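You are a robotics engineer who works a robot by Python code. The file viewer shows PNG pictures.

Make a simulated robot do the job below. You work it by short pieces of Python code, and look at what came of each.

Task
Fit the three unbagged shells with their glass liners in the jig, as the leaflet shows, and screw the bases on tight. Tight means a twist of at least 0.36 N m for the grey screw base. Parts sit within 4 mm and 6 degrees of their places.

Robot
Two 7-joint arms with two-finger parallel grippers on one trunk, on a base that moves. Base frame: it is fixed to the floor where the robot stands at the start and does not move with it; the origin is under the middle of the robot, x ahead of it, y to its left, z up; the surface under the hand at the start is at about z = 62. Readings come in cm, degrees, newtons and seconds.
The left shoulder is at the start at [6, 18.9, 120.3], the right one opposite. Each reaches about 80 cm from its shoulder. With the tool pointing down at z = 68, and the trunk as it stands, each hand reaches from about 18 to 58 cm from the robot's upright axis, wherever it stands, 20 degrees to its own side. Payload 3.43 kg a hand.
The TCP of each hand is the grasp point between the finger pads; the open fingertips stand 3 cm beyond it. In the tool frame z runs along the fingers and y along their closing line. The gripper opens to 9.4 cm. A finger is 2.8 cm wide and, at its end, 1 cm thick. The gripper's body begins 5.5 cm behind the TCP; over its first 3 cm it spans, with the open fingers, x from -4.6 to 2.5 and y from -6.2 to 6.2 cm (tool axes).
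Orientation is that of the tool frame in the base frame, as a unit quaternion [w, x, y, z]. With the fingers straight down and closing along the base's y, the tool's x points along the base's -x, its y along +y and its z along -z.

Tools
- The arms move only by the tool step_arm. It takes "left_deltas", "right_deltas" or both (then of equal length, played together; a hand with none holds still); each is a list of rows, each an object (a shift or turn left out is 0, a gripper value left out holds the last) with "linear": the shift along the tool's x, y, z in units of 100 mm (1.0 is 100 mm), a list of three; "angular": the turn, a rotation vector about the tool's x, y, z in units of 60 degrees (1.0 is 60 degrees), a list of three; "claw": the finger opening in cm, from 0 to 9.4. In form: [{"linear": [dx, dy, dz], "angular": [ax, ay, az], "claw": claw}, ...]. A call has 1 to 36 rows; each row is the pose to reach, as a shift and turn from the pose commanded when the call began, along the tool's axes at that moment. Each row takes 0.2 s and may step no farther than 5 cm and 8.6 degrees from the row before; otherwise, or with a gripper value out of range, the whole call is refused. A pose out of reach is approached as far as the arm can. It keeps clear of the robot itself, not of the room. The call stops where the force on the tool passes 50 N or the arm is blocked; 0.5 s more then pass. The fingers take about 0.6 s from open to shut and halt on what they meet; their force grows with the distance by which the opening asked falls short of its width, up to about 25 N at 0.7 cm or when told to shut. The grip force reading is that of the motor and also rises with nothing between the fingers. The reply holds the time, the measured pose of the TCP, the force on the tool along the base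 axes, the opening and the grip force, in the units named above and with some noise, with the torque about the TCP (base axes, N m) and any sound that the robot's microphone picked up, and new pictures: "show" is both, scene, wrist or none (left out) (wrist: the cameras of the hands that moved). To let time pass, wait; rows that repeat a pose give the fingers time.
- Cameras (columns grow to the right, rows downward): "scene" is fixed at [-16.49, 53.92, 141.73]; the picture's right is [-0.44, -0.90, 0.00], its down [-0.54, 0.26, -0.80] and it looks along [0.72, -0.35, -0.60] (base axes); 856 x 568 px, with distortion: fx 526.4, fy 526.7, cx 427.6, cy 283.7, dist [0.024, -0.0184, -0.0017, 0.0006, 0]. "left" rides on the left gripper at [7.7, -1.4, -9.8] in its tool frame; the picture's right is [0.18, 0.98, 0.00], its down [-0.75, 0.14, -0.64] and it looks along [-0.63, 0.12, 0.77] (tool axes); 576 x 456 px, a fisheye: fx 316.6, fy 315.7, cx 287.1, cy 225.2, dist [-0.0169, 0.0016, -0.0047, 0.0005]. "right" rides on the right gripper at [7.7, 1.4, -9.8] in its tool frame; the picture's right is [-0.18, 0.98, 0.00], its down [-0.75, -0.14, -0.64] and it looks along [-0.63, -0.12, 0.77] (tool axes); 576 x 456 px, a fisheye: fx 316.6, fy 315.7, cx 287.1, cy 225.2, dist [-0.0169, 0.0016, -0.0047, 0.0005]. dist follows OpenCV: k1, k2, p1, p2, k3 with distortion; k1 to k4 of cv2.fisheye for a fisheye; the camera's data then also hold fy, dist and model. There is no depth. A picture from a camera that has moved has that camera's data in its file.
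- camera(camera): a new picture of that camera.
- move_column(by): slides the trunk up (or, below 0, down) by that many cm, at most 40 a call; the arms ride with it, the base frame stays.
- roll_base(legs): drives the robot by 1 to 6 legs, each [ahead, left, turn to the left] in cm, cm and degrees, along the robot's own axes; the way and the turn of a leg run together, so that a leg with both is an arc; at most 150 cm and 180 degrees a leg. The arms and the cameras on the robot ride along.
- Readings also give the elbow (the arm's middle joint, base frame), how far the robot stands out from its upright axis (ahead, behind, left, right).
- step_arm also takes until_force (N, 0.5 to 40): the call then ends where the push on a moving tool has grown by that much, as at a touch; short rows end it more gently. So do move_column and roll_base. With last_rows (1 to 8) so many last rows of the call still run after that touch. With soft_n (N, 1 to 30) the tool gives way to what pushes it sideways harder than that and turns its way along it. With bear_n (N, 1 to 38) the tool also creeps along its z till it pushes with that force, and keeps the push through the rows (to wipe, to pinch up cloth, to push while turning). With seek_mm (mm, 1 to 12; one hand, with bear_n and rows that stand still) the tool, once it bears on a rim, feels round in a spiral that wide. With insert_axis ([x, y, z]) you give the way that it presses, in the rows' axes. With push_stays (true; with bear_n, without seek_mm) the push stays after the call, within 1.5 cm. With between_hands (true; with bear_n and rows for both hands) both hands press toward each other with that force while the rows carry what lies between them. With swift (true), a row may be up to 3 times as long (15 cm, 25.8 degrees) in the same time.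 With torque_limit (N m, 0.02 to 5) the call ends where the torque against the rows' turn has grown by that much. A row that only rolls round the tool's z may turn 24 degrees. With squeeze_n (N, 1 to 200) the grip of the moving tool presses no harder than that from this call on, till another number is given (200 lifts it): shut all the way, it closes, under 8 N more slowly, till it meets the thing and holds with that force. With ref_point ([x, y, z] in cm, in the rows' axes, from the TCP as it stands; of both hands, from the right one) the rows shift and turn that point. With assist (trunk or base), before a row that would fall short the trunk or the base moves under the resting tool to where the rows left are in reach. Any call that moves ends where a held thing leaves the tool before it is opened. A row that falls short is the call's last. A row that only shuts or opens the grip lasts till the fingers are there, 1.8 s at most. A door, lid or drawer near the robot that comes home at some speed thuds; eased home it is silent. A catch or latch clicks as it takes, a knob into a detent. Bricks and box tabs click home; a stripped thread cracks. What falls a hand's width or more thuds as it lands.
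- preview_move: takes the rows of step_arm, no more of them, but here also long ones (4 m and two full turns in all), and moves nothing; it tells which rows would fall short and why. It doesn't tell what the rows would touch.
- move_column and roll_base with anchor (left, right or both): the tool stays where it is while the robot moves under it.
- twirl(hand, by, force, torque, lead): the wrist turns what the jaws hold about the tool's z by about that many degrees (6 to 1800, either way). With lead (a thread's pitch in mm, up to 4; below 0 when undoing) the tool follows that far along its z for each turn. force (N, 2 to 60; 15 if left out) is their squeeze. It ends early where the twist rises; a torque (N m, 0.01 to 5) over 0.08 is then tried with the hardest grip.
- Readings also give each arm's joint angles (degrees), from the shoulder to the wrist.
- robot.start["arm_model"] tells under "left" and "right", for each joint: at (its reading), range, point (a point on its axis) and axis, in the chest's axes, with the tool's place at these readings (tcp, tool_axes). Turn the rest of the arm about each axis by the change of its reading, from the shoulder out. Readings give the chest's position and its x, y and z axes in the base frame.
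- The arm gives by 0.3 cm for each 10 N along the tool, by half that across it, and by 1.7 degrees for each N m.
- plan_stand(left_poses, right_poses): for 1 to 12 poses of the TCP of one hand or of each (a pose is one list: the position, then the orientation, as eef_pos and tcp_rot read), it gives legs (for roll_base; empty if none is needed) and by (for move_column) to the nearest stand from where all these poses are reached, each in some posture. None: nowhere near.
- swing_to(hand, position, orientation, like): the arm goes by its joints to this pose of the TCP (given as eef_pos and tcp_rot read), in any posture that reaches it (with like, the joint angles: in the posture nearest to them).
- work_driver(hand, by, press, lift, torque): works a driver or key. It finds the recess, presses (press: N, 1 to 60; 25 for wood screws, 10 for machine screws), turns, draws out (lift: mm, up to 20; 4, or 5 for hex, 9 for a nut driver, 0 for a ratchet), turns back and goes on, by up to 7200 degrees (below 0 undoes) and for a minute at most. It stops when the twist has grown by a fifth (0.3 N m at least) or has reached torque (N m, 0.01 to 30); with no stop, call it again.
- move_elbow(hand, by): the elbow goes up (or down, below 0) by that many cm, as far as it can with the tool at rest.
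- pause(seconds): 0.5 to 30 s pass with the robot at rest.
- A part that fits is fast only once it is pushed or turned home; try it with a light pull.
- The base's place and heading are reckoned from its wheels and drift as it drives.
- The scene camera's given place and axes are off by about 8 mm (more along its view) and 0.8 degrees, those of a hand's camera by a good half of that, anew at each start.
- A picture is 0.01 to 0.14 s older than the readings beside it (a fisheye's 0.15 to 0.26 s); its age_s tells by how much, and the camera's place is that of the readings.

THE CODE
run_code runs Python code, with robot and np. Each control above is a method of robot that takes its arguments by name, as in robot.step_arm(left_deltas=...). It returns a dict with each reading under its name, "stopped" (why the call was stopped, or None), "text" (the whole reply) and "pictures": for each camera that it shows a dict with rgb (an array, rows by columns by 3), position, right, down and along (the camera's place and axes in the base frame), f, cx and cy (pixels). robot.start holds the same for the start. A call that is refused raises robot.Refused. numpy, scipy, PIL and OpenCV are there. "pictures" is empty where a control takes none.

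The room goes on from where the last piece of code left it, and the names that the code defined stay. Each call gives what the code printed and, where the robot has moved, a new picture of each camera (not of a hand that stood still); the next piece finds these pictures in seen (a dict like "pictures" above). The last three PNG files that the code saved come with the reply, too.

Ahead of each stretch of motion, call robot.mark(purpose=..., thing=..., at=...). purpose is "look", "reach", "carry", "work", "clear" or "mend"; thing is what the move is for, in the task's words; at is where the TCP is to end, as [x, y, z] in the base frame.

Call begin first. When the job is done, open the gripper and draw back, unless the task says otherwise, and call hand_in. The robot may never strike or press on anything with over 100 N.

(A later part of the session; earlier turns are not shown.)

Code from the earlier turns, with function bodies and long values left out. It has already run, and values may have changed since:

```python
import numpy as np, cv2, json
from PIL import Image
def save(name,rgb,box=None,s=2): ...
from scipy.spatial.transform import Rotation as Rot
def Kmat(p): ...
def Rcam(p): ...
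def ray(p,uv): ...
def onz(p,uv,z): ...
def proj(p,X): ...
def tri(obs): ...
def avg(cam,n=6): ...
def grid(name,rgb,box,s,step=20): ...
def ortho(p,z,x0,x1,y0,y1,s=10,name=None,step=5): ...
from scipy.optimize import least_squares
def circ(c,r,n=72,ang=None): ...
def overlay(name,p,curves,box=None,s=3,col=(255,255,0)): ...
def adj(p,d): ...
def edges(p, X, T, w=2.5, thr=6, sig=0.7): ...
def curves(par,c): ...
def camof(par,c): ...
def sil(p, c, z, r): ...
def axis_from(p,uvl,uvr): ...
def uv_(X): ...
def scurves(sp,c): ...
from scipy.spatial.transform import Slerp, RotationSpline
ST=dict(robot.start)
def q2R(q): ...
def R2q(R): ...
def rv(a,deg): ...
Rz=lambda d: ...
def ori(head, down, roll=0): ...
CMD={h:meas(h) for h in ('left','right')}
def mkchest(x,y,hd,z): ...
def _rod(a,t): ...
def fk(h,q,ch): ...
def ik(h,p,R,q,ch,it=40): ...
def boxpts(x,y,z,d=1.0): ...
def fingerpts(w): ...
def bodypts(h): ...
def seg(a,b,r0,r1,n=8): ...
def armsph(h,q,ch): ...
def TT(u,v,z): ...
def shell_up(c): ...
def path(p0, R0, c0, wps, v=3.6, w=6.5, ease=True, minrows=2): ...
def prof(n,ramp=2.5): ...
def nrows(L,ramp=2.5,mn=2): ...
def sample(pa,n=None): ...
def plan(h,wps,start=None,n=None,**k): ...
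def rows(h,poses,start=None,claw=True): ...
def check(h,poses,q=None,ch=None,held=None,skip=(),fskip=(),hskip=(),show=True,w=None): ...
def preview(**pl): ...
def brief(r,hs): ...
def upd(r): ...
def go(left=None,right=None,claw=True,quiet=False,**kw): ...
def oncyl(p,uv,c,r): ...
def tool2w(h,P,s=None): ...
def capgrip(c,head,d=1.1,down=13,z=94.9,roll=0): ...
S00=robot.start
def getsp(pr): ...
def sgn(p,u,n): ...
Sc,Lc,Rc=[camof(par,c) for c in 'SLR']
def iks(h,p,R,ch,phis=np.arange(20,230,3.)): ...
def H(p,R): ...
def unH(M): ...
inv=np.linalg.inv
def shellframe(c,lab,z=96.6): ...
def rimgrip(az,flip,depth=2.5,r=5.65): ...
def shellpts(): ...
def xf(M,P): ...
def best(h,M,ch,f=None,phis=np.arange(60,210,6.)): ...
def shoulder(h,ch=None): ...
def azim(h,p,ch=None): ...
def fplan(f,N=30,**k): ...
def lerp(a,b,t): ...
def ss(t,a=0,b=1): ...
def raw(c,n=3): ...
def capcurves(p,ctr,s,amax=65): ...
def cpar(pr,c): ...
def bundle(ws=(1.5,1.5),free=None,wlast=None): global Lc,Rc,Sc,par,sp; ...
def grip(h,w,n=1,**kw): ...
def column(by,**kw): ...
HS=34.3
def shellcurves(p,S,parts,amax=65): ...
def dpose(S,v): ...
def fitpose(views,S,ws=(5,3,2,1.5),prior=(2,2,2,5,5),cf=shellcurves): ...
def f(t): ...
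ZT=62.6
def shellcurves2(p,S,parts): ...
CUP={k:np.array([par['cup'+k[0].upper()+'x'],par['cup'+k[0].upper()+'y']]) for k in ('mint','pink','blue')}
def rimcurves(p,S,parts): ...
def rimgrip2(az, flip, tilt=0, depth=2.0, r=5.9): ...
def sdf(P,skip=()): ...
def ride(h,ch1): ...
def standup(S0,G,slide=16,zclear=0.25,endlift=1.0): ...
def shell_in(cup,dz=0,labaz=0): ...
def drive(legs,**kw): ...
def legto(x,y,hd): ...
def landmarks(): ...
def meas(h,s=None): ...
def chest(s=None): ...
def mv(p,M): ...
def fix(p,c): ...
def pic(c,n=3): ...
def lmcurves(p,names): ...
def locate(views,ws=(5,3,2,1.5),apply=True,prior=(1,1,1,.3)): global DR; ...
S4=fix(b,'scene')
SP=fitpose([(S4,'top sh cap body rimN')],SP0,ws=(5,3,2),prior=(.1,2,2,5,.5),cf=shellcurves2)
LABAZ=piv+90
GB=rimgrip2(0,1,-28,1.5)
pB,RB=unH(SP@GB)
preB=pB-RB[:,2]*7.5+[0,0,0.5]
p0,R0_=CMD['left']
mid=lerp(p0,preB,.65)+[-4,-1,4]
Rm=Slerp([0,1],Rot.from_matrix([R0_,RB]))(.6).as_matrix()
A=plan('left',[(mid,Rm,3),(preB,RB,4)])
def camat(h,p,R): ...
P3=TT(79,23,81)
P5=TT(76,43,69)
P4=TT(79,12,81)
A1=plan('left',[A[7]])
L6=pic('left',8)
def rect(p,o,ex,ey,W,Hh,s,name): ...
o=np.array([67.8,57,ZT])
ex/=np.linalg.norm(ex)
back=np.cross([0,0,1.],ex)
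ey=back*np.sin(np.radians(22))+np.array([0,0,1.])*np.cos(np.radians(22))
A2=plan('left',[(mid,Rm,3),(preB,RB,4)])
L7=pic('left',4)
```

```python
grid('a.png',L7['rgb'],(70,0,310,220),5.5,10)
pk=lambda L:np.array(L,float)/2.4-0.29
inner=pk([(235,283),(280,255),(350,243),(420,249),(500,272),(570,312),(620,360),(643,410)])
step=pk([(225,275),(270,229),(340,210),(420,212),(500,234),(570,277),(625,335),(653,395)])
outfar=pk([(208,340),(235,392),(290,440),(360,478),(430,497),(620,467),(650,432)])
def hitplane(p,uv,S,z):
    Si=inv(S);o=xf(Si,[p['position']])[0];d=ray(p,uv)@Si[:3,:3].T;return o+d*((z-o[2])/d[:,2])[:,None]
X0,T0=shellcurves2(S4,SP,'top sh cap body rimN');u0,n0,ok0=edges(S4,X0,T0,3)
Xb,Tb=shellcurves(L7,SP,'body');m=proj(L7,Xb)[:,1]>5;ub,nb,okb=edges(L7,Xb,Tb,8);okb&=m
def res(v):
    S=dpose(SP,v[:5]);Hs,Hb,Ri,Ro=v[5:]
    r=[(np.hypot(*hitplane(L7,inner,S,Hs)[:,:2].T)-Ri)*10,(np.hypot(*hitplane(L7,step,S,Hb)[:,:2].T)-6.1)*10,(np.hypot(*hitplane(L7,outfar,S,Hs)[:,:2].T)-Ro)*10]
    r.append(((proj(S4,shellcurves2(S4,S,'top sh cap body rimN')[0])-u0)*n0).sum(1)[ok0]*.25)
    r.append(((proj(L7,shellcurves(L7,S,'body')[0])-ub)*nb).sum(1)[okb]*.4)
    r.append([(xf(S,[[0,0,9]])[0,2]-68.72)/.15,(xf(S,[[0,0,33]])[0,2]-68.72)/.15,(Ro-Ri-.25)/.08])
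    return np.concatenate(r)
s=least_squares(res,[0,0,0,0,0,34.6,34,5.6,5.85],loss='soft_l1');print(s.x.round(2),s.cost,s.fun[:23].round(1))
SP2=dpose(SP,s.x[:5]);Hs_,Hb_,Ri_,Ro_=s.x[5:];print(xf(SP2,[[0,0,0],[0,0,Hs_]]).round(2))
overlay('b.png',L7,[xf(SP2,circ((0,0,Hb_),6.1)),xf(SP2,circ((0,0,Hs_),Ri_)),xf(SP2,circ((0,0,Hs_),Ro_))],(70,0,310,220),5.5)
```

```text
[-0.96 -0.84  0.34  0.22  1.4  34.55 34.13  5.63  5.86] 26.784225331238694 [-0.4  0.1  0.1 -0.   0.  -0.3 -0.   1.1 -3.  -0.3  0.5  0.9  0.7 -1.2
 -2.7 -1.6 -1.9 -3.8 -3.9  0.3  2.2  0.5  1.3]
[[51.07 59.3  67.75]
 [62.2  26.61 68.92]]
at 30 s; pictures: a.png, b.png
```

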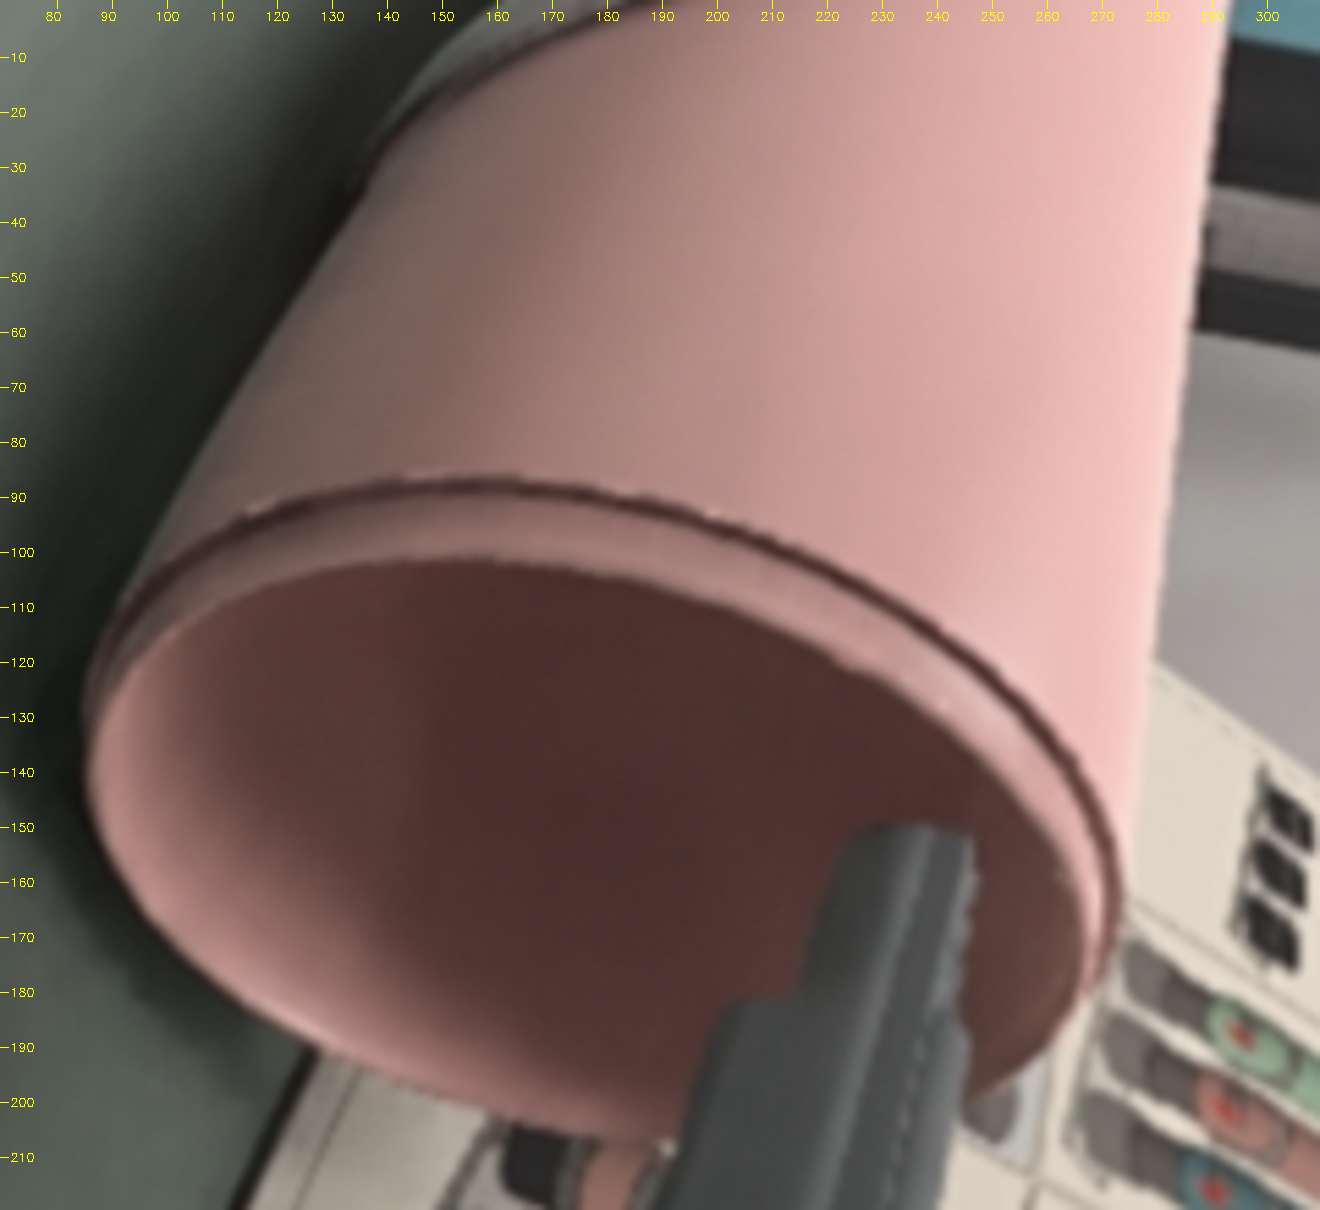

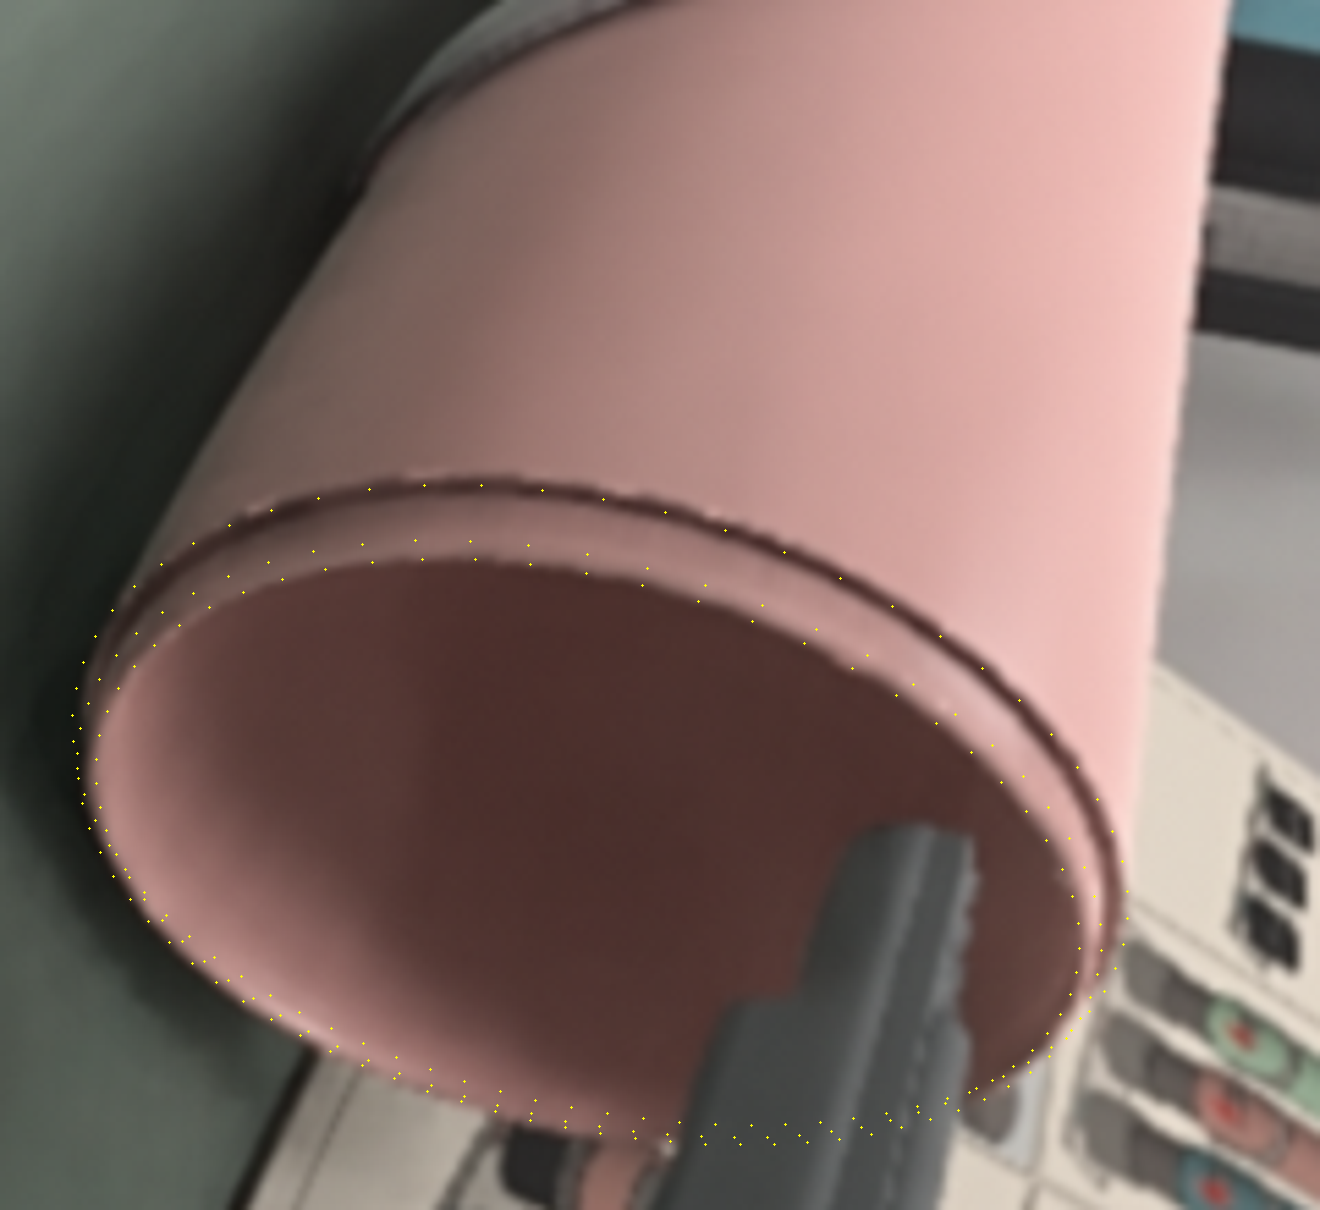

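```python
HS=34.5;SP=SP2.copy();z=SP[:3,2];x=np.array([0,0,1.])-z*z[2];x/=np.linalg.norm(x);SP[:3,:3]=np.c_[x,np.cross(z,x),z]
LY={'pinkL':(*xf(SP,[[0,0,0],[0,0,HS]]),6.2)}
GB=rimgrip2(0,1,-29,1.8,r=5.7);pB,RB=unH(SP@GB)
A=plan('left',[(pB,RB,3.2)],v=2.0);check('left',A,fskip=('pinkL',))
r=go(left=A);r=grip('left',0,2)
L8=pic('left',2)
```

```text
left n 6 ikerr 0.01 qend [ -18.  105.   18.   42.   91.  -89. -104.] qmin [ -29.  104.   18.   42.   91.  -93. -104.] qmax [ -18.  105.   19.   42.  103.  -89. -104.] 
    [(('arm', 'blue'), (1.7, 5)), (('arm', 'cupM'), (1.7, 2)), (('body', 'pinkL'), (1.8, 5)), (('body', 'cupM'), (2.1, 1)), (('body', 'blue'), (2.2, 0))]
t 31.3 stopped: None
  left [61.98, 28.3, 74.55] F [-0.2, -0.9, -0.2] T [-0.02, -0.02, 0.0] w 3.22 g 0.0 q [-17.8, 104.7, 18.5, 42.4, 91.3, -88.5, -103.5]
  | left joints allow a turn about the tool's z of: [70.0, -290.0]
t 32.1 stopped: None
  left [62.0, 28.29, 74.5] F [0.3, 0.2, 0.2] T [-0.18, -0.05, 0.02] w 1.19 g 25.0 q [-17.8, 104.4, 18.6, 42.5, 91.4, -88.2, -103.4]
  | left joints allow a turn about the tool's z of: [70.0, -290.0]
at 32 s; pictures: scene, left
```

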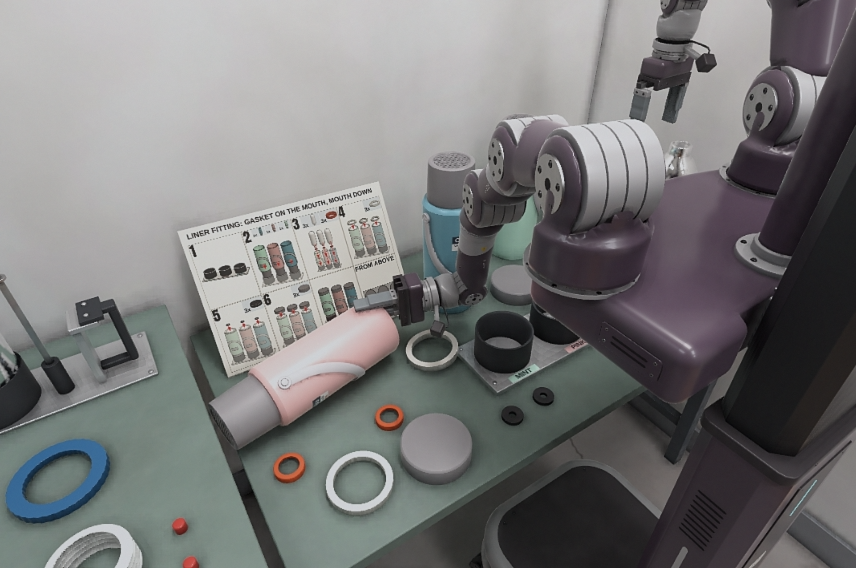

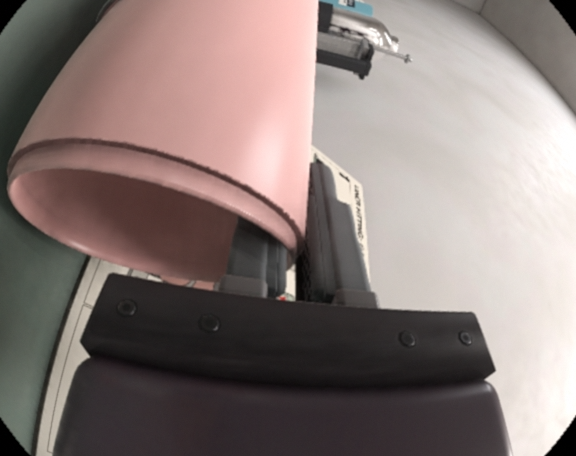

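```python
GB=inv(SP)@H(*CMD['left']);held=xf(inv(GB),shellpts())
A=fplan(standup(SP,GB,slide=19,zclear=0.2,endlift=1.5),v=3,w=5);q=check('left',A,held=held,skip=('pinkL',),w=1.2);preview(left=A);print(A[-1][0],len(A))
print([round(xf(H(*a[:2]),held)[:,2].min(),1) for a in A])
```

```text
left n 20 ikerr 0.01 qend [ 43.   1.  77.  60.  42.  21. -67.] qmin [ -18.   -2.   20.   45.   35.  -87. -102.] qmax [ 43. 102.  77. 103.  92.  21. -58.] 
    [(('held', 'table'), (-0.7, 0)), (('held', 'tableL'), (0.2, 0)), (('arm', 'blue'), (1.5, 1)), (('arm', 'cupM'), (3.2, 0)), (('held', 'leaflet'), (3.4, 0))]
every row is in reach
[55.35420176 46.70588231 96.25888718] 20
[np.float64(61.9), np.float64(62.0), np.float64(62.0), np.float64(62.1), np.float64(62.1), np.float64(62.1), np.float64(62.1), np.float64(62.1), np.float64(62.1), np.float64(62.1), np.float64(62.1), np.float64(62.1), np.float64(62.2), np.float64(62.4), np.float64(62.7), np.float64(63.0), np.float64(63.3), np.float64(63.5), np.float64(63.6), np.float64(63.6)]
at 32 s; pictures: scene
```

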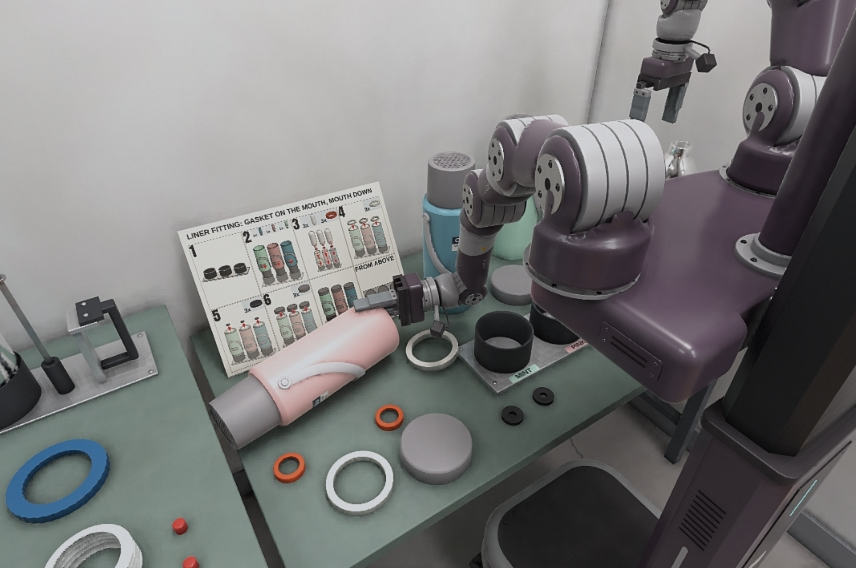

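```python
A=fplan(standup(SP,GB,slide=19,zclear=0.6,endlift=1.8),v=3,w=5)
robot.mark(purpose='carry',thing='pink shell',at=[float(x) for x in (shell_in('pink',0,LABAZ)@GB)[:3,3]])
r=go(left=A)
S5=pic('scene');L9=pic('left',2)
SH=H(*meas('left'))@inv(GB)
SHf=fitpose([(S5,'cap body'),(L9,'body')],SH,ws=(6,4,2),prior=(2,2,.3,3,3));print(SH.round(2),SHf.round(2))
overlay('a.png',S5,[shellcurves2(S5,SHf,'top cap body rimN rimF')[0]],(180,160,460,470),4)
```

```text
t 36.6 stopped: None
  left [55.59, 46.47, 96.99] F [-0.6, -0.3, -2.4] T [0.05, 0.09, 0.0] w 1.14 g 25.0 q [42.4, 3.9, 66.3, 71.1, 47.7, 18.8, -73.1]
  | left joints allow a turn about the tool's z of: [120.0, -300.0]
fit [ 0.16 -2.15  0.01 -3.83 -0.15] cost/pt 0.66 n 74
[[-3.200e-01 -9.500e-01  0.000e+00  5.706e+01]
 [ 9.500e-01 -3.200e-01 -1.000e-02  4.153e+01]
 [ 1.000e-02 -0.000e+00  1.000e+00  6.425e+01]
 [ 0.000e+00  0.000e+00  0.000e+00  1.000e+00]] [[-3.200e-01 -9.400e-01 -6.000e-02  5.904e+01]
 [ 9.500e-01 -3.200e-01 -3.000e-02  4.237e+01]
 [ 1.000e-02 -7.000e-02  1.000e+00  6.426e+01]
 [ 0.000e+00  0.000e+00  0.000e+00  1.000e+00]]
at 37 s; pictures: scene, left, a.png
```

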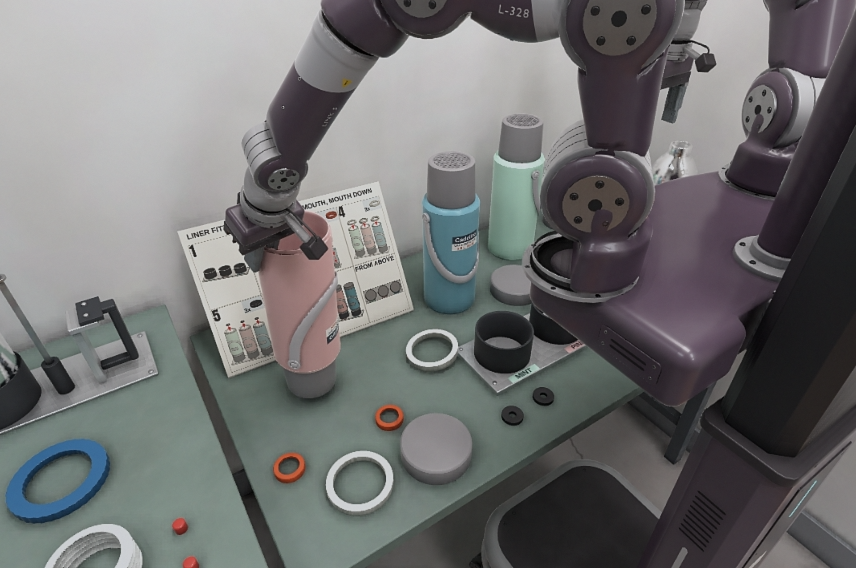

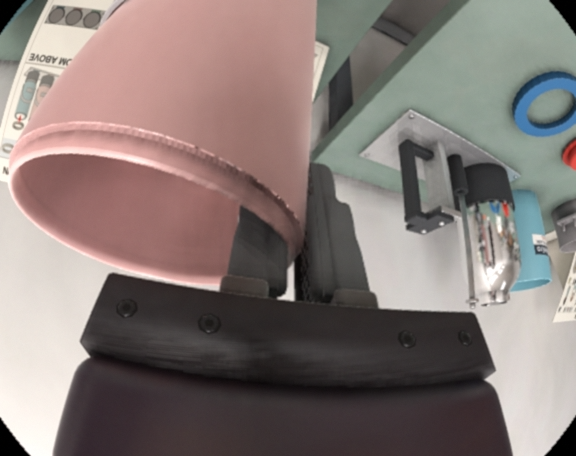

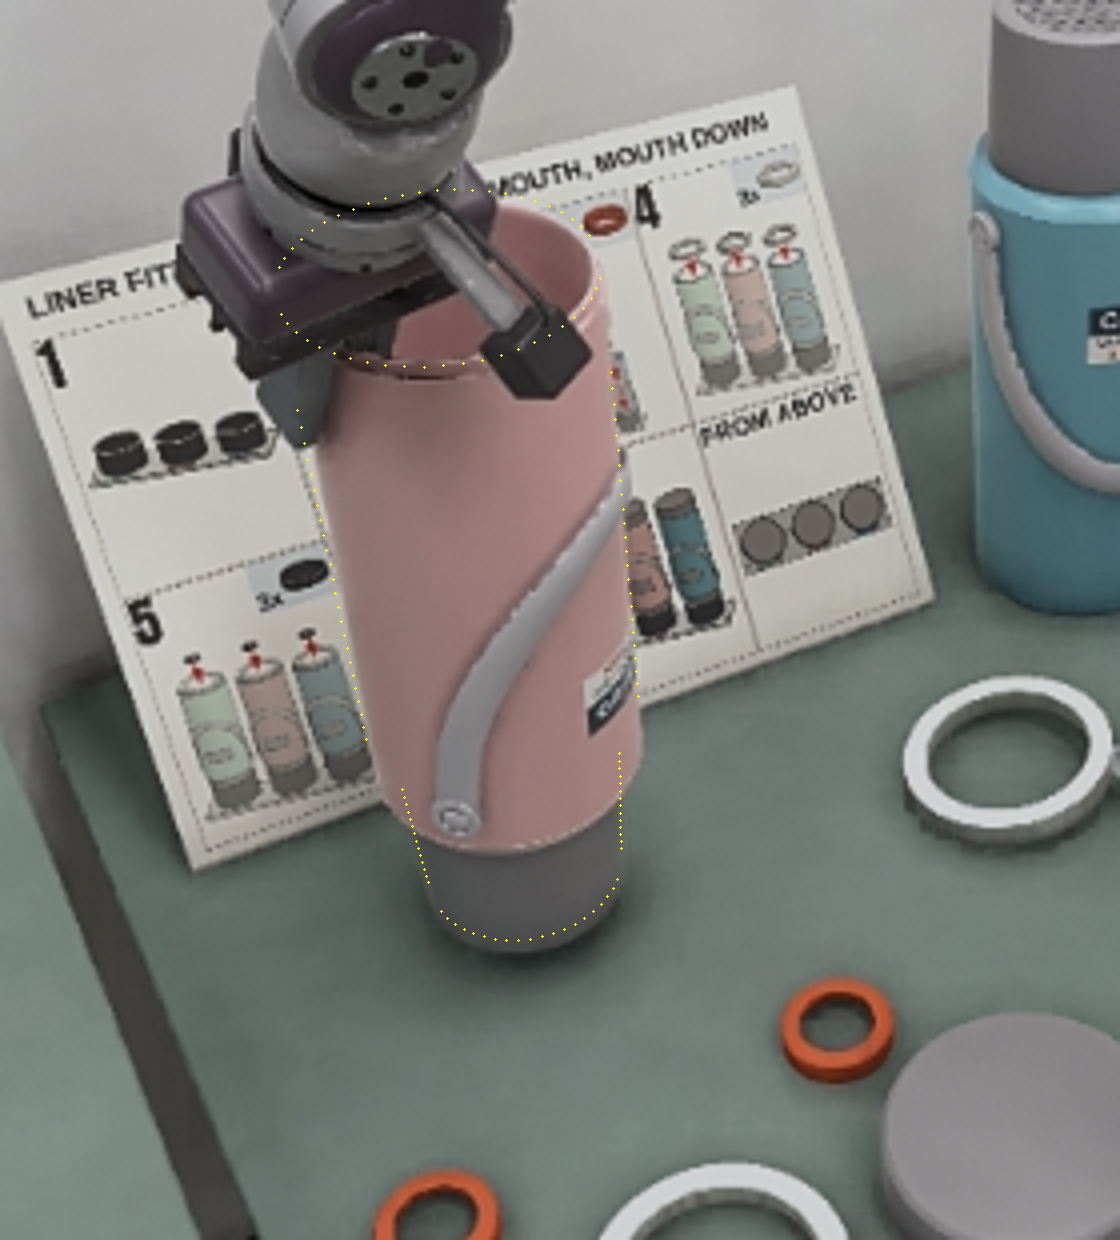

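```python
def shellcurves3(p,S,parts):
    X=[np.zeros((0,3))];T=[np.zeros((0,3))];ks=parts.split()
    base=' '.join(k for k in ks if k in ('top','sh','cap','body'))
    if base: a,b=shellcurves(p,S,base);X.append(a);T.append(b)
    o=inv(S)[:3]@np.r_[p['position'],1];a0=np.arctan2(o[1],o[0]);near=a0+np.radians(np.linspace(-70,70,24))
    for key,r,z,an in (('inN',RI,HS,near),('stepN',6.1,HS-HSP,near),('outF',RO,HS,near+np.pi),('endN',6.1,HS-HSP,near)):
        if key in ks: X.append(xf(S,circ((0,0,z),r,ang=an)));T.append(np.c_[-np.sin(an),np.cos(an),0*an]@S[:3,:3].T)
    return np.vstack(X),np.vstack(T)
RI,RO,HSP=5.65,5.85,0.45
column(18)
S6=pic('scene');L10=pic('left',3)
SH=H(*meas('left'))@inv(GB)
SHf=fitpose([(S6,'top sh cap body outF'),(L10,'body inN outF')],SH,ws=(7,5,3,2),prior=(2,2,1,3,3),cf=shellcurves3);print(SH.round(2),SHf.round(3))
overlay('a.png',S6,[shellcurves3(S6,SHf,'top sh cap body outF')[0]],(180,60,460,370),4)
overlay('b.png',L10,[shellcurves3(L10,SHf,'body inN outF stepN')[0]],(0,0,400,320),3.4)
```

```text
t 39.5 stopped: None
  left [55.61, 46.54, 114.93] F [0.8, -0.4, -2.2] T [0.18, 0.05, 0.04] w 1.14 g 25.1 q [42.7, 3.7, 67.2, 70.0, 47.6, 19.7, -73.0]
  right [59.97, -34.56, 121.04] F [0.5, -0.8, 0.2] T [0.0, -0.03, 0.02] w 9.39 g 0.1 q [27.3, 21.0, 7.9, 113.3, 0.0, 37.8, -27.2]
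[18.36, -4.04, 133.91]
fit [ 0.15 -1.62 -0.17 -2.69 -0.05] cost/pt 0.56 n 162
[[-0.32 -0.95 -0.   57.13]
 [ 0.95 -0.32  0.   41.27]
 [-0.    0.    1.   82.24]
 [ 0.    0.    0.    1.  ]] [[-3.2400e-01 -9.4500e-01 -4.5000e-02  5.8618e+01]
 [ 9.4600e-01 -3.2300e-01 -1.4000e-02  4.1930e+01]
 [-1.0000e-03 -4.7000e-02  9.9900e-01  8.2068e+01]
 [ 0.0000e+00  0.0000e+00  0.0000e+00  1.0000e+00]]
at 40 s; pictures: scene, right, left, a.png, b.png
```

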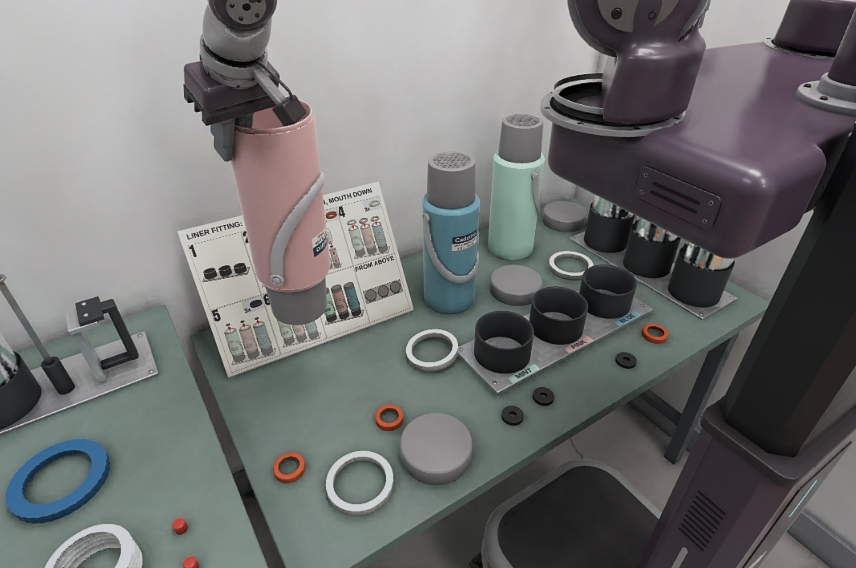

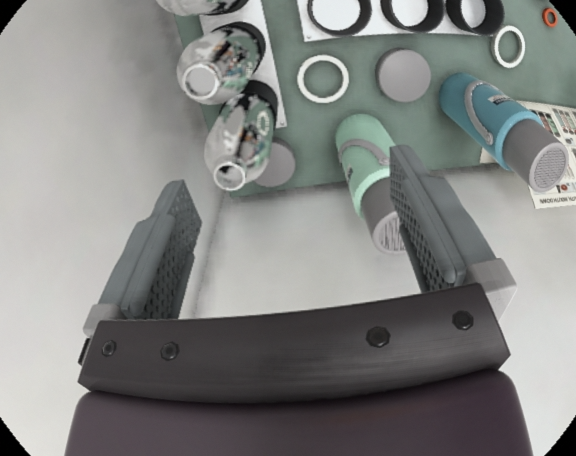

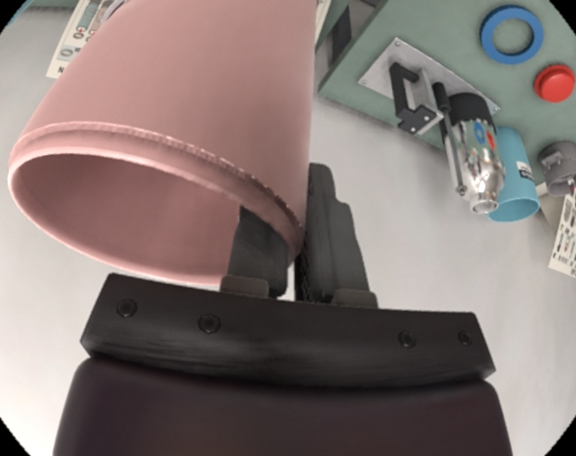

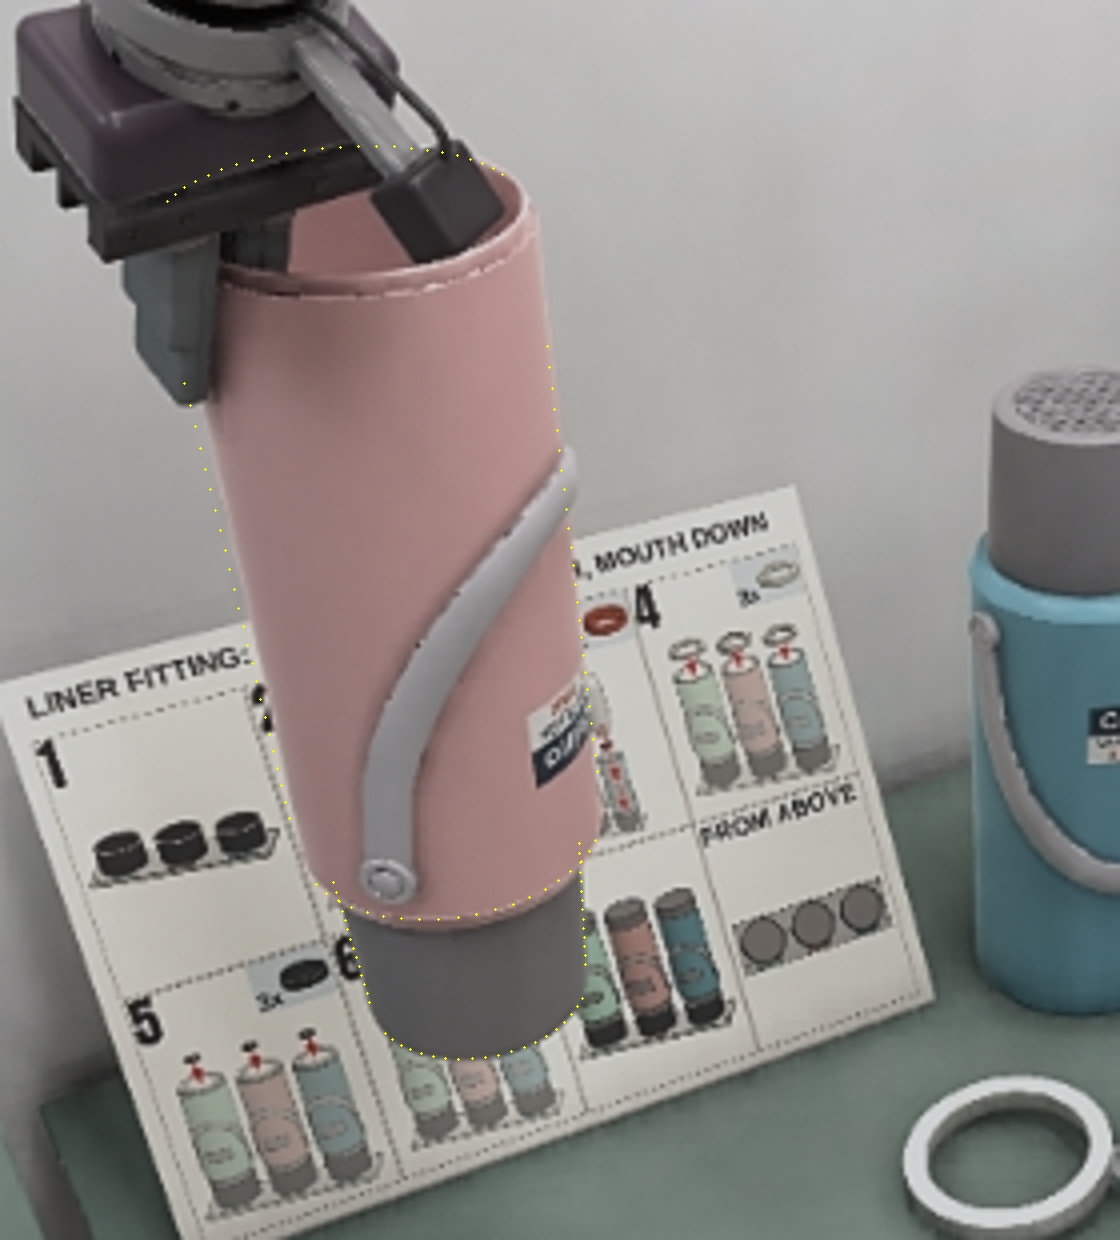

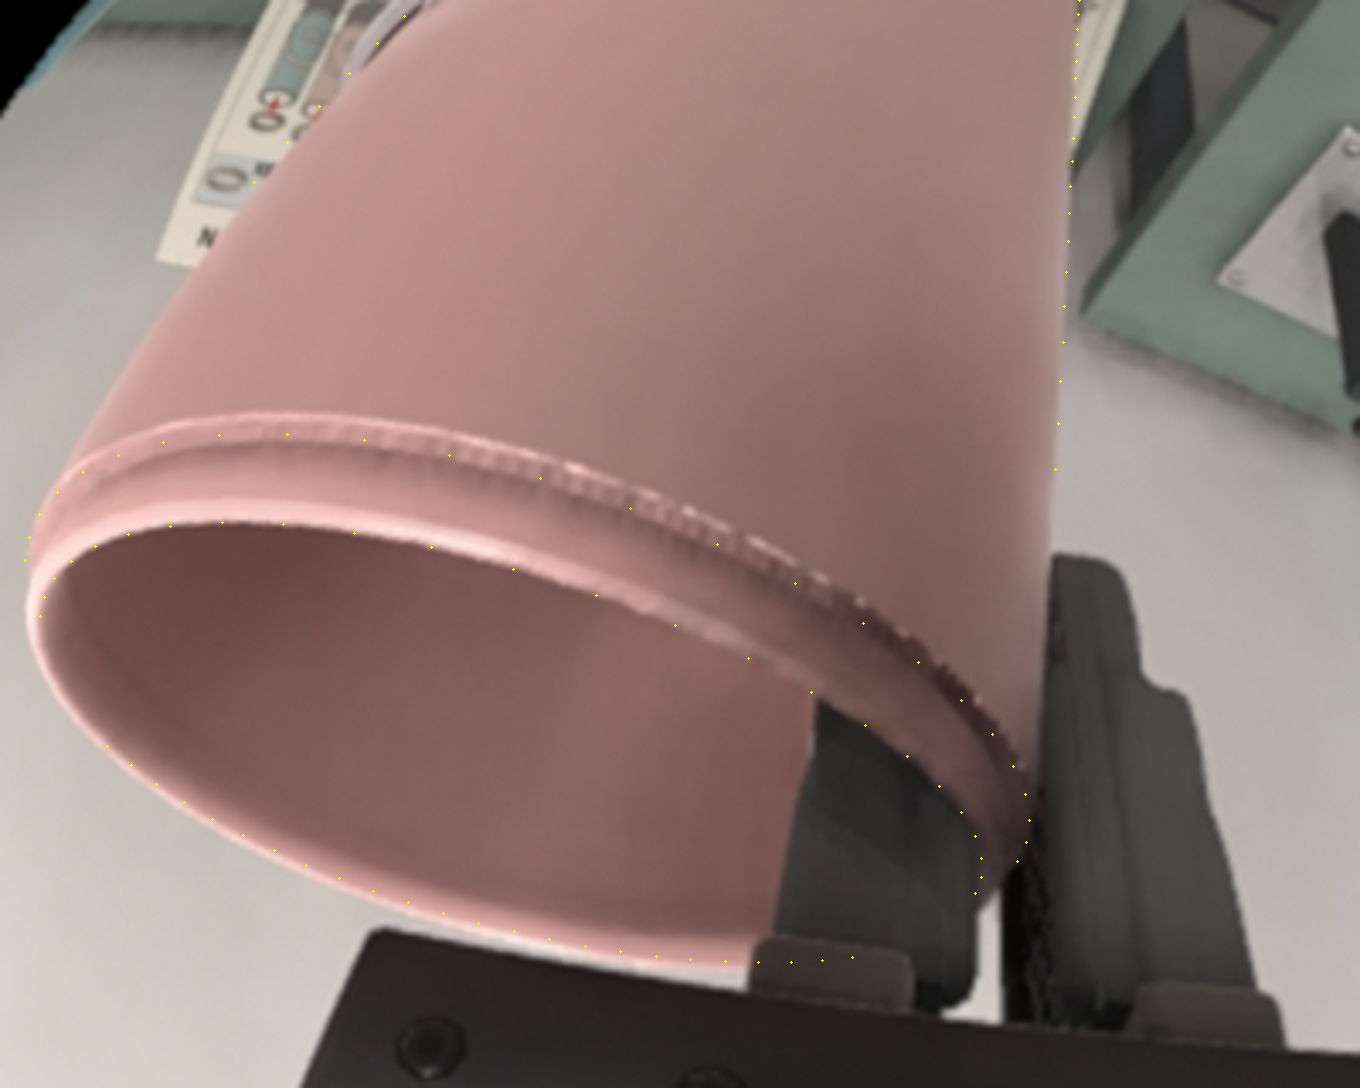

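```python
HSP=0.7
def azon(p,uv,S,r):
    d=ray(p,uv)[0];Q=xf(inv(S),p['position']+d*np.linspace(5,160,8000)[:,None]);i=np.argmax(np.hypot(Q[:,0],Q[:,1])<r);return round(np.degrees(np.arctan2(Q[i,1],Q[i,0])),1),round(Q[i,2],1)
print(azon(S6,(276.0,279.6),SHf,6.75),azon(S6,(313.5,256),SHf,6.15))
LABAZ=0.5*(azon(S6,(276.0,279.6),SHf,6.75)[0]+90+azon(S6,(313.5,256),SHf,6.15)[0]+30.5);print(LABAZ)
GB=inv(SHf)@H(*meas('left'));held=xf(inv(GB),shellpts());LY={}
pT,RT=unH(shell_in('pink',9,LABAZ)@GB);p0,R0_=CMD['left']
mid=lerp(p0,pT,.55);mid[2]=p0[2]-2;mid[0]-=1;Rm=Slerp([0,1],Rot.from_matrix([R0_,RT]))(.6).as_matrix()
A=plan('left',[(mid,Rm,0),(pT,RT,0)]);q=check('left',A,held=held,w=1.2);preview(left=A);print(pT)
A2=plan('left',[(pT-[0,0,9],RT,0)],start=A[-1]);check('left',A2,q=q,w=1.2);preview(left=A+A2)
pr_=tool2w('right',bodypts('right'));print(min(np.linalg.norm(pr_[:,None]-xf(H(*a[:2]),np.vstack([held,bodypts('left')]))[None],axis=2).min() for a in A[-4:]))
```

```text
(np.float64(38.1), np.float64(11.3)) (np.float64(94.7), np.float64(13.8))
126.65
left n 17 ikerr 3.39 qend [ -40.  -18.   95.   77.  164.    1. -161.] qmin [ -40.  -18.   69.   71.   48.    1. -168.] qmax [ 42.   2.  95. 106. 164.  19. -74.] 
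    [(('held', 'cupP'), (2.4, 16)), (('held', 'cupM'), (4.2, 14)), (('held', 'cupB'), (5.1, 16)), (('held', 'blue'), (5.8, 10)), (('held', 'baseM'), (8.3, 16))]
left hand would fall short: row 14, 15, 16, 17 (row 14: joint 2, 5 at its end (1 is at the shoulder); short by 0.7 cm and 1.0 degrees; another posture of the arm reaches the last pose; with assist the robot looks for a place from which the rows are in reach)
[ 52.87151782  -4.93474377 105.30798689]
left n 5 ikerr 1.22 qend [ -38.   17.   95.   52.  164.   10. -163.] qmin [ -39.   -5.   95.   52.  164.    2. -163.] qmax [ -38.   17.   95.   66.  164.   10. -162.] 
    [(('body', 'blue'), (11.2, 4)), (('fing', 'blue'), (12.8, 4)), (('arm', 'blue'), (16.6, 4)), (('fing', 'cupP'), (23.0, 4)), (('fing', 'cupM'), (23.4, 4))]
left hand would fall short: row 14, 15, 16, 17, 18, 19, 20, 21, 22 (row 14: joint 2, 5 at its end (1 is at the shoulder); short by 0.7 cm and 1.0 degrees; another posture of the arm reaches the last pose; with assist the robot looks for a place from which the rows are in reach)
21.731789002775905
at 40 s; pictures: scene
```

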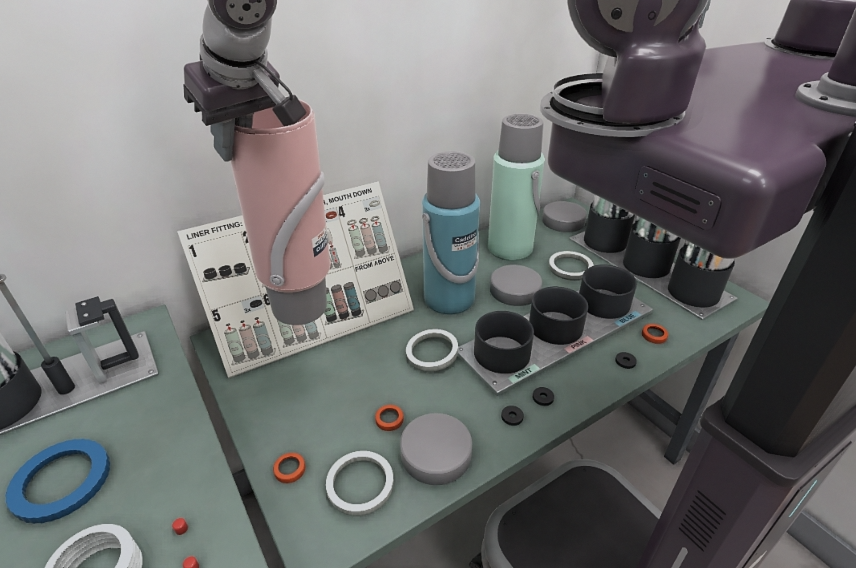

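```python
def heading(R): return np.degrees(np.arctan2(R[1,2],R[0,2]))
h0,hT=heading(R0_),heading(RT);Ra,Rb=Rz(-h0)@R0_,Rz(-hT)@RT;sl=Slerp([0,1],Rot.from_matrix([Ra,Rb]));print(h0,hT,azim('left',p0),azim('left',pT))
def f(t):
    p=lerp(p0,pT,t);p[2]=lerp(p0[2],pT[2],ss(t,.3,1));p[0]+=0.0*np.sin(np.pi*t)
    hd=azim('left',p)+(h0-azim('left',p0))*(1-ss(t,0,.35))+(hT-azim('left',pT))*ss(t,.8,1)
    return p,Rz(hd)@sl(t).as_matrix(),0
A=fplan(f);q=check('left',A,held=held,w=1.2);preview(left=A)
A2=plan('left',[(pT-[0,0,9],RT,0)],start=A[-1]);check('left',A2,q=q,w=1.2);preview(left=A+A2)
q=np.array(ST['left_joint angles'])
for a in A: q,_=ik('left',a[0],a[1],q,chest());print(q.round(0),round(heading(a[1])))
```

```text
18.6655611210327 -30.257351663171626 42.8126862017769 -33.2981852289388
left n 17 ikerr 0.06 qend [-41.   5.  77.  83.  10. -10.  -6.] qmin [-41. -18.  68.  71.   0. -13. -73.] qmax [ 42.   5.  80. 103.  58.  19.   0.] 
    [(('held', 'cupP'), (2.4, 15)), (('held', 'cupM'), (3.0, 14)), (('held', 'blue'), (3.7, 9)), (('held', 'cupB'), (5.1, 16)), (('held', 'baseM'), (8.2, 15))]
left hand would fall short: row 9, 10, 11, 12, 13, 14, 15, 16, 17 (row 9: joint 2, 5 at its end (1 is at the shoulder); short by 2.6 cm and 3.0 degrees; another posture of the arm reaches the last pose; with assist the robot looks for a place from which the rows are in reach)
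left n 5 ikerr 0.02 qend [-41.  24.  81.  66.   6. -18.  -2.] qmin [-41.   6.  78.  66.   6. -18.  -5.] qmax [-41.  24.  81.  81.   9. -11.  -2.] 
    [(('body', 'blue'), (11.2, 4)), (('fing', 'blue'), (12.8, 4)), (('arm', 'blue'), (17.4, 4)), (('fing', 'cupP'), (23.0, 4)), (('fing', 'cupM'), (23.4, 4))]
left hand would fall short: row 9, 10, 11, 12, 13, 14, 15, 16, 17, 18, 19, 20, 21, 22 (row 9: joint 2, 5 at its end (1 is at the shoulder); short by 2.6 cm and 3.0 degrees; another posture of the arm reaches the last pose; with assist the robot looks for a place from which the rows are in reach)
[ 42.   2.  68.  71.  48.  19. -73.] 18
[ 39.  -3.  71.  75.  50.  17. -73.] 18
[ 34.  -8.  73.  81.  53.  12. -70.] 20
[ 28. -12.  73.  87.  56.   7. -65.] 23
[ 22. -15.  73.  93.  58.   2. -62.] 24
[ 16. -18.  73.  97.  58.  -0. -58.] 22
[ 10. -18.  72. 101.   1.  -3.  -1.] 17
[  5. -18.  73. 103.   0.  -6.   0.] 11
[ -1. -17.  74. 103.   0.  -8.   0.] 6
[ -7. -16.  76. 102.   0. -10.   0.] 0
[-13. -13.  78. 100.   0. -12.   0.] -6
[-18. -10.  79.  97.   0. -13.   0.] -12
[-24.  -7.  80.  93.   0. -13.   0.] -18
[-30.  -3.  80.  90.   2. -13.  -1.] -22
[-36.   1.  79.  86.   6. -12.  -3.] -26
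[-39.   3.  78.  83.   9. -11.  -5.] -29
[-41.   5.  77.  83.  10. -10.  -6.] -30
at 40 s; pictures: scene
```

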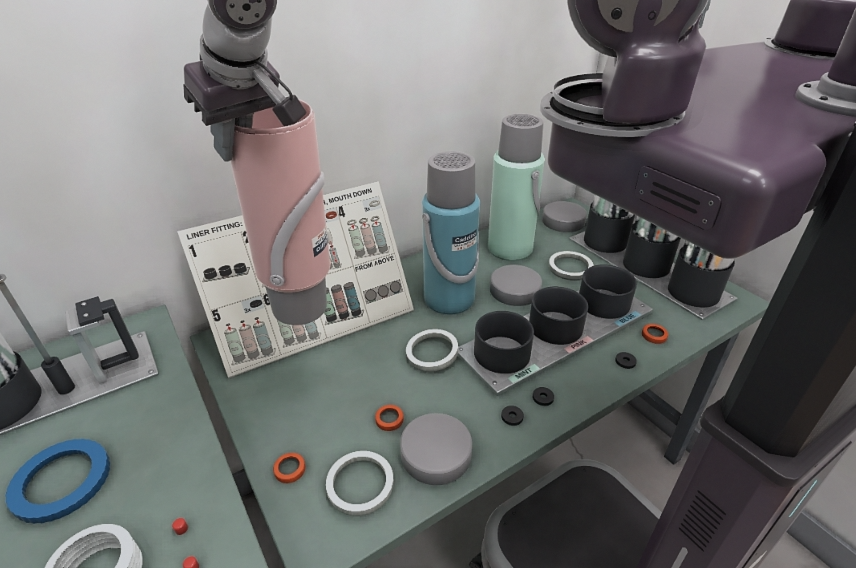

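```python
def f(t):
    s=t*t*(2-t) if t<1 else 1;p=lerp(p0,pT,s);p[2]=lerp(p0[2],pT[2],ss(s,.1,.6))
    hd=azim('left',p)+(h0-azim('left',p0))*(1-ss(t,0,.25))+(hT-azim('left',pT))*ss(t,.8,1)
    return p,Rz(hd)@sl(t).as_matrix(),0
A=fplan(f,N=40,v=3.4);q=check('left',A,held=held,w=1.2)
A2=plan('left',[(pT-[0,0,9],RT,0)],start=A[-1]);preview(left=A+A2)
q=np.array(ST['left_joint angles'])
for a in A: q,_=ik('left',a[0],a[1],q,chest());print(q.round(0),round(heading(a[1])))
```

```text
left n 20 ikerr 0.02 qend [-41.  -1.  85.  76.  16.  -7. -12.] qmin [-41. -18.  54.  72.   0. -12. -70.] qmax [42.  5. 95. 93. 48. 18.  0.] 
    [(('held', 'cupM'), (2.3, 12)), (('held', 'cupP'), (2.4, 18)), (('held', 'blue'), (3.8, 12)), (('held', 'cupB'), (5.1, 19)), (('held', 'baseM'), (8.1, 17))]
every row is in reach
[ 42.   4.  66.  72.  47.  18. -70.] 21
[ 40.   3.  65.  75.  47.  14. -64.] 25
[ 37.   4.  61.  82.  46.   8. -56.] 32
[ 33.   5.  54.  91.  46.   1. -48.] 37
[ 29.  -0.  60.  93.  48.  -0. -47.] 35
[ 25.  -8.  69.  90.  48.  -0. -47.] 32
[ 21. -14.  79.  87.  48.  -0. -47.] 28
[ 17. -18.  86.  85.   6.  -1.  -5.] 24
[ 13. -18.  89.  85.   1.  -4.  -1.] 20
[  8. -17.  92.  85.   0.  -7.   0.] 15
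[  4. -16.  93.  85.   0.  -9.   0.] 10
[ -2. -15.  95.  84.   0. -11.   0.] 5
[ -8. -15.  95.  85.   0. -12.   0.] -1
[-14. -15.  95.  84.   0. -11.   0.] -7
[-19. -14.  94.  83.   0. -11.  -0.] -13
[-25. -12.  94.  81.   1. -10.  -1.] -18
[-31. -10.  93.  79.   5.  -8.  -3.] -22
[-36.  -6.  90.  77.  11.  -7.  -8.] -26
[-39.  -3.  87.  76.  15.  -7. -11.] -29
[-41.  -1.  85.  76.  16.  -7. -12.] -30
at 40 s; pictures: scene
```

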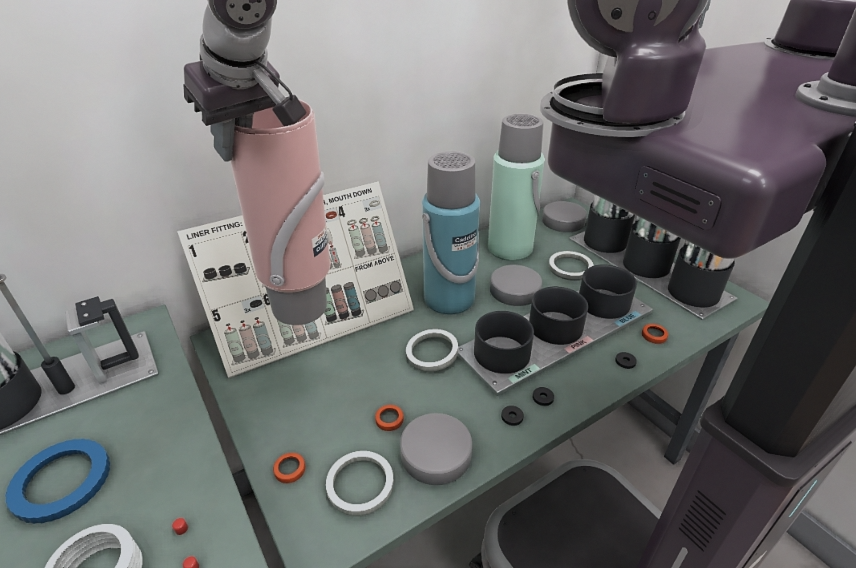

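```python
r=go(left=A)
S7=pic('scene');L11=pic('left',3);R5=pic('right',3)
SH=H(*meas('left'))@inv(GB)
SHf=fitpose([(S7,'top sh cap body'),(L11,'body inN outF'),(R5,'cap body')],SH,ws=(5,3,2),prior=(1,1,1,2,2),cf=shellcurves3);print(SH.round(3),SHf.round(3),CUP['pink'])
overlay('a.png',S7,[shellcurves3(S7,SHf,'top sh cap body outF')[0],circ((*CUP['pink'],70),5.3)],(450,110,680,380),4.5)
overlay('b.png',R5,[shellcurves3(R5,SHf,'top cap body')[0],circ((*CUP['pink'],70),5.3)],(300,0,576,220),4.5)
```

```text
t 44.5 stopped: None
  left [53.09, -5.23, 105.24] F [-1.0, 0.6, -2.2] T [0.08, -0.1, -0.01] w 1.13 g 25.0 q [-41.0, 11.4, 66.9, 90.5, 6.9, -15.2, -3.1]
  | left joints allow a turn about the tool's z of: [170.0, -230.0]
fit [-0.14 -0.18  0.11 -0.67  0.25] cost/pt 0.46 n 197
[[ 5.0800e-01 -8.6100e-01 -0.0000e+00  5.0003e+01]
 [ 8.6100e-01  5.0800e-01 -5.0000e-03 -9.7230e+00]
 [ 4.0000e-03  2.0000e-03  1.0000e+00  7.2307e+01]
 [ 0.0000e+00  0.0000e+00  0.0000e+00  1.0000e+00]] [[ 5.0800e-01 -8.6100e-01 -8.0000e-03  5.0091e+01]
 [ 8.6100e-01  5.0800e-01  5.0000e-03 -9.9340e+00]
 [ 0.0000e+00 -9.0000e-03  1.0000e+00  7.2416e+01]
 [ 0.0000e+00  0.0000e+00  0.0000e+00  1.0000e+00]] [50.12878586 -9.80017909]
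at 44 s; pictures: scene, left, a.png, b.png
```

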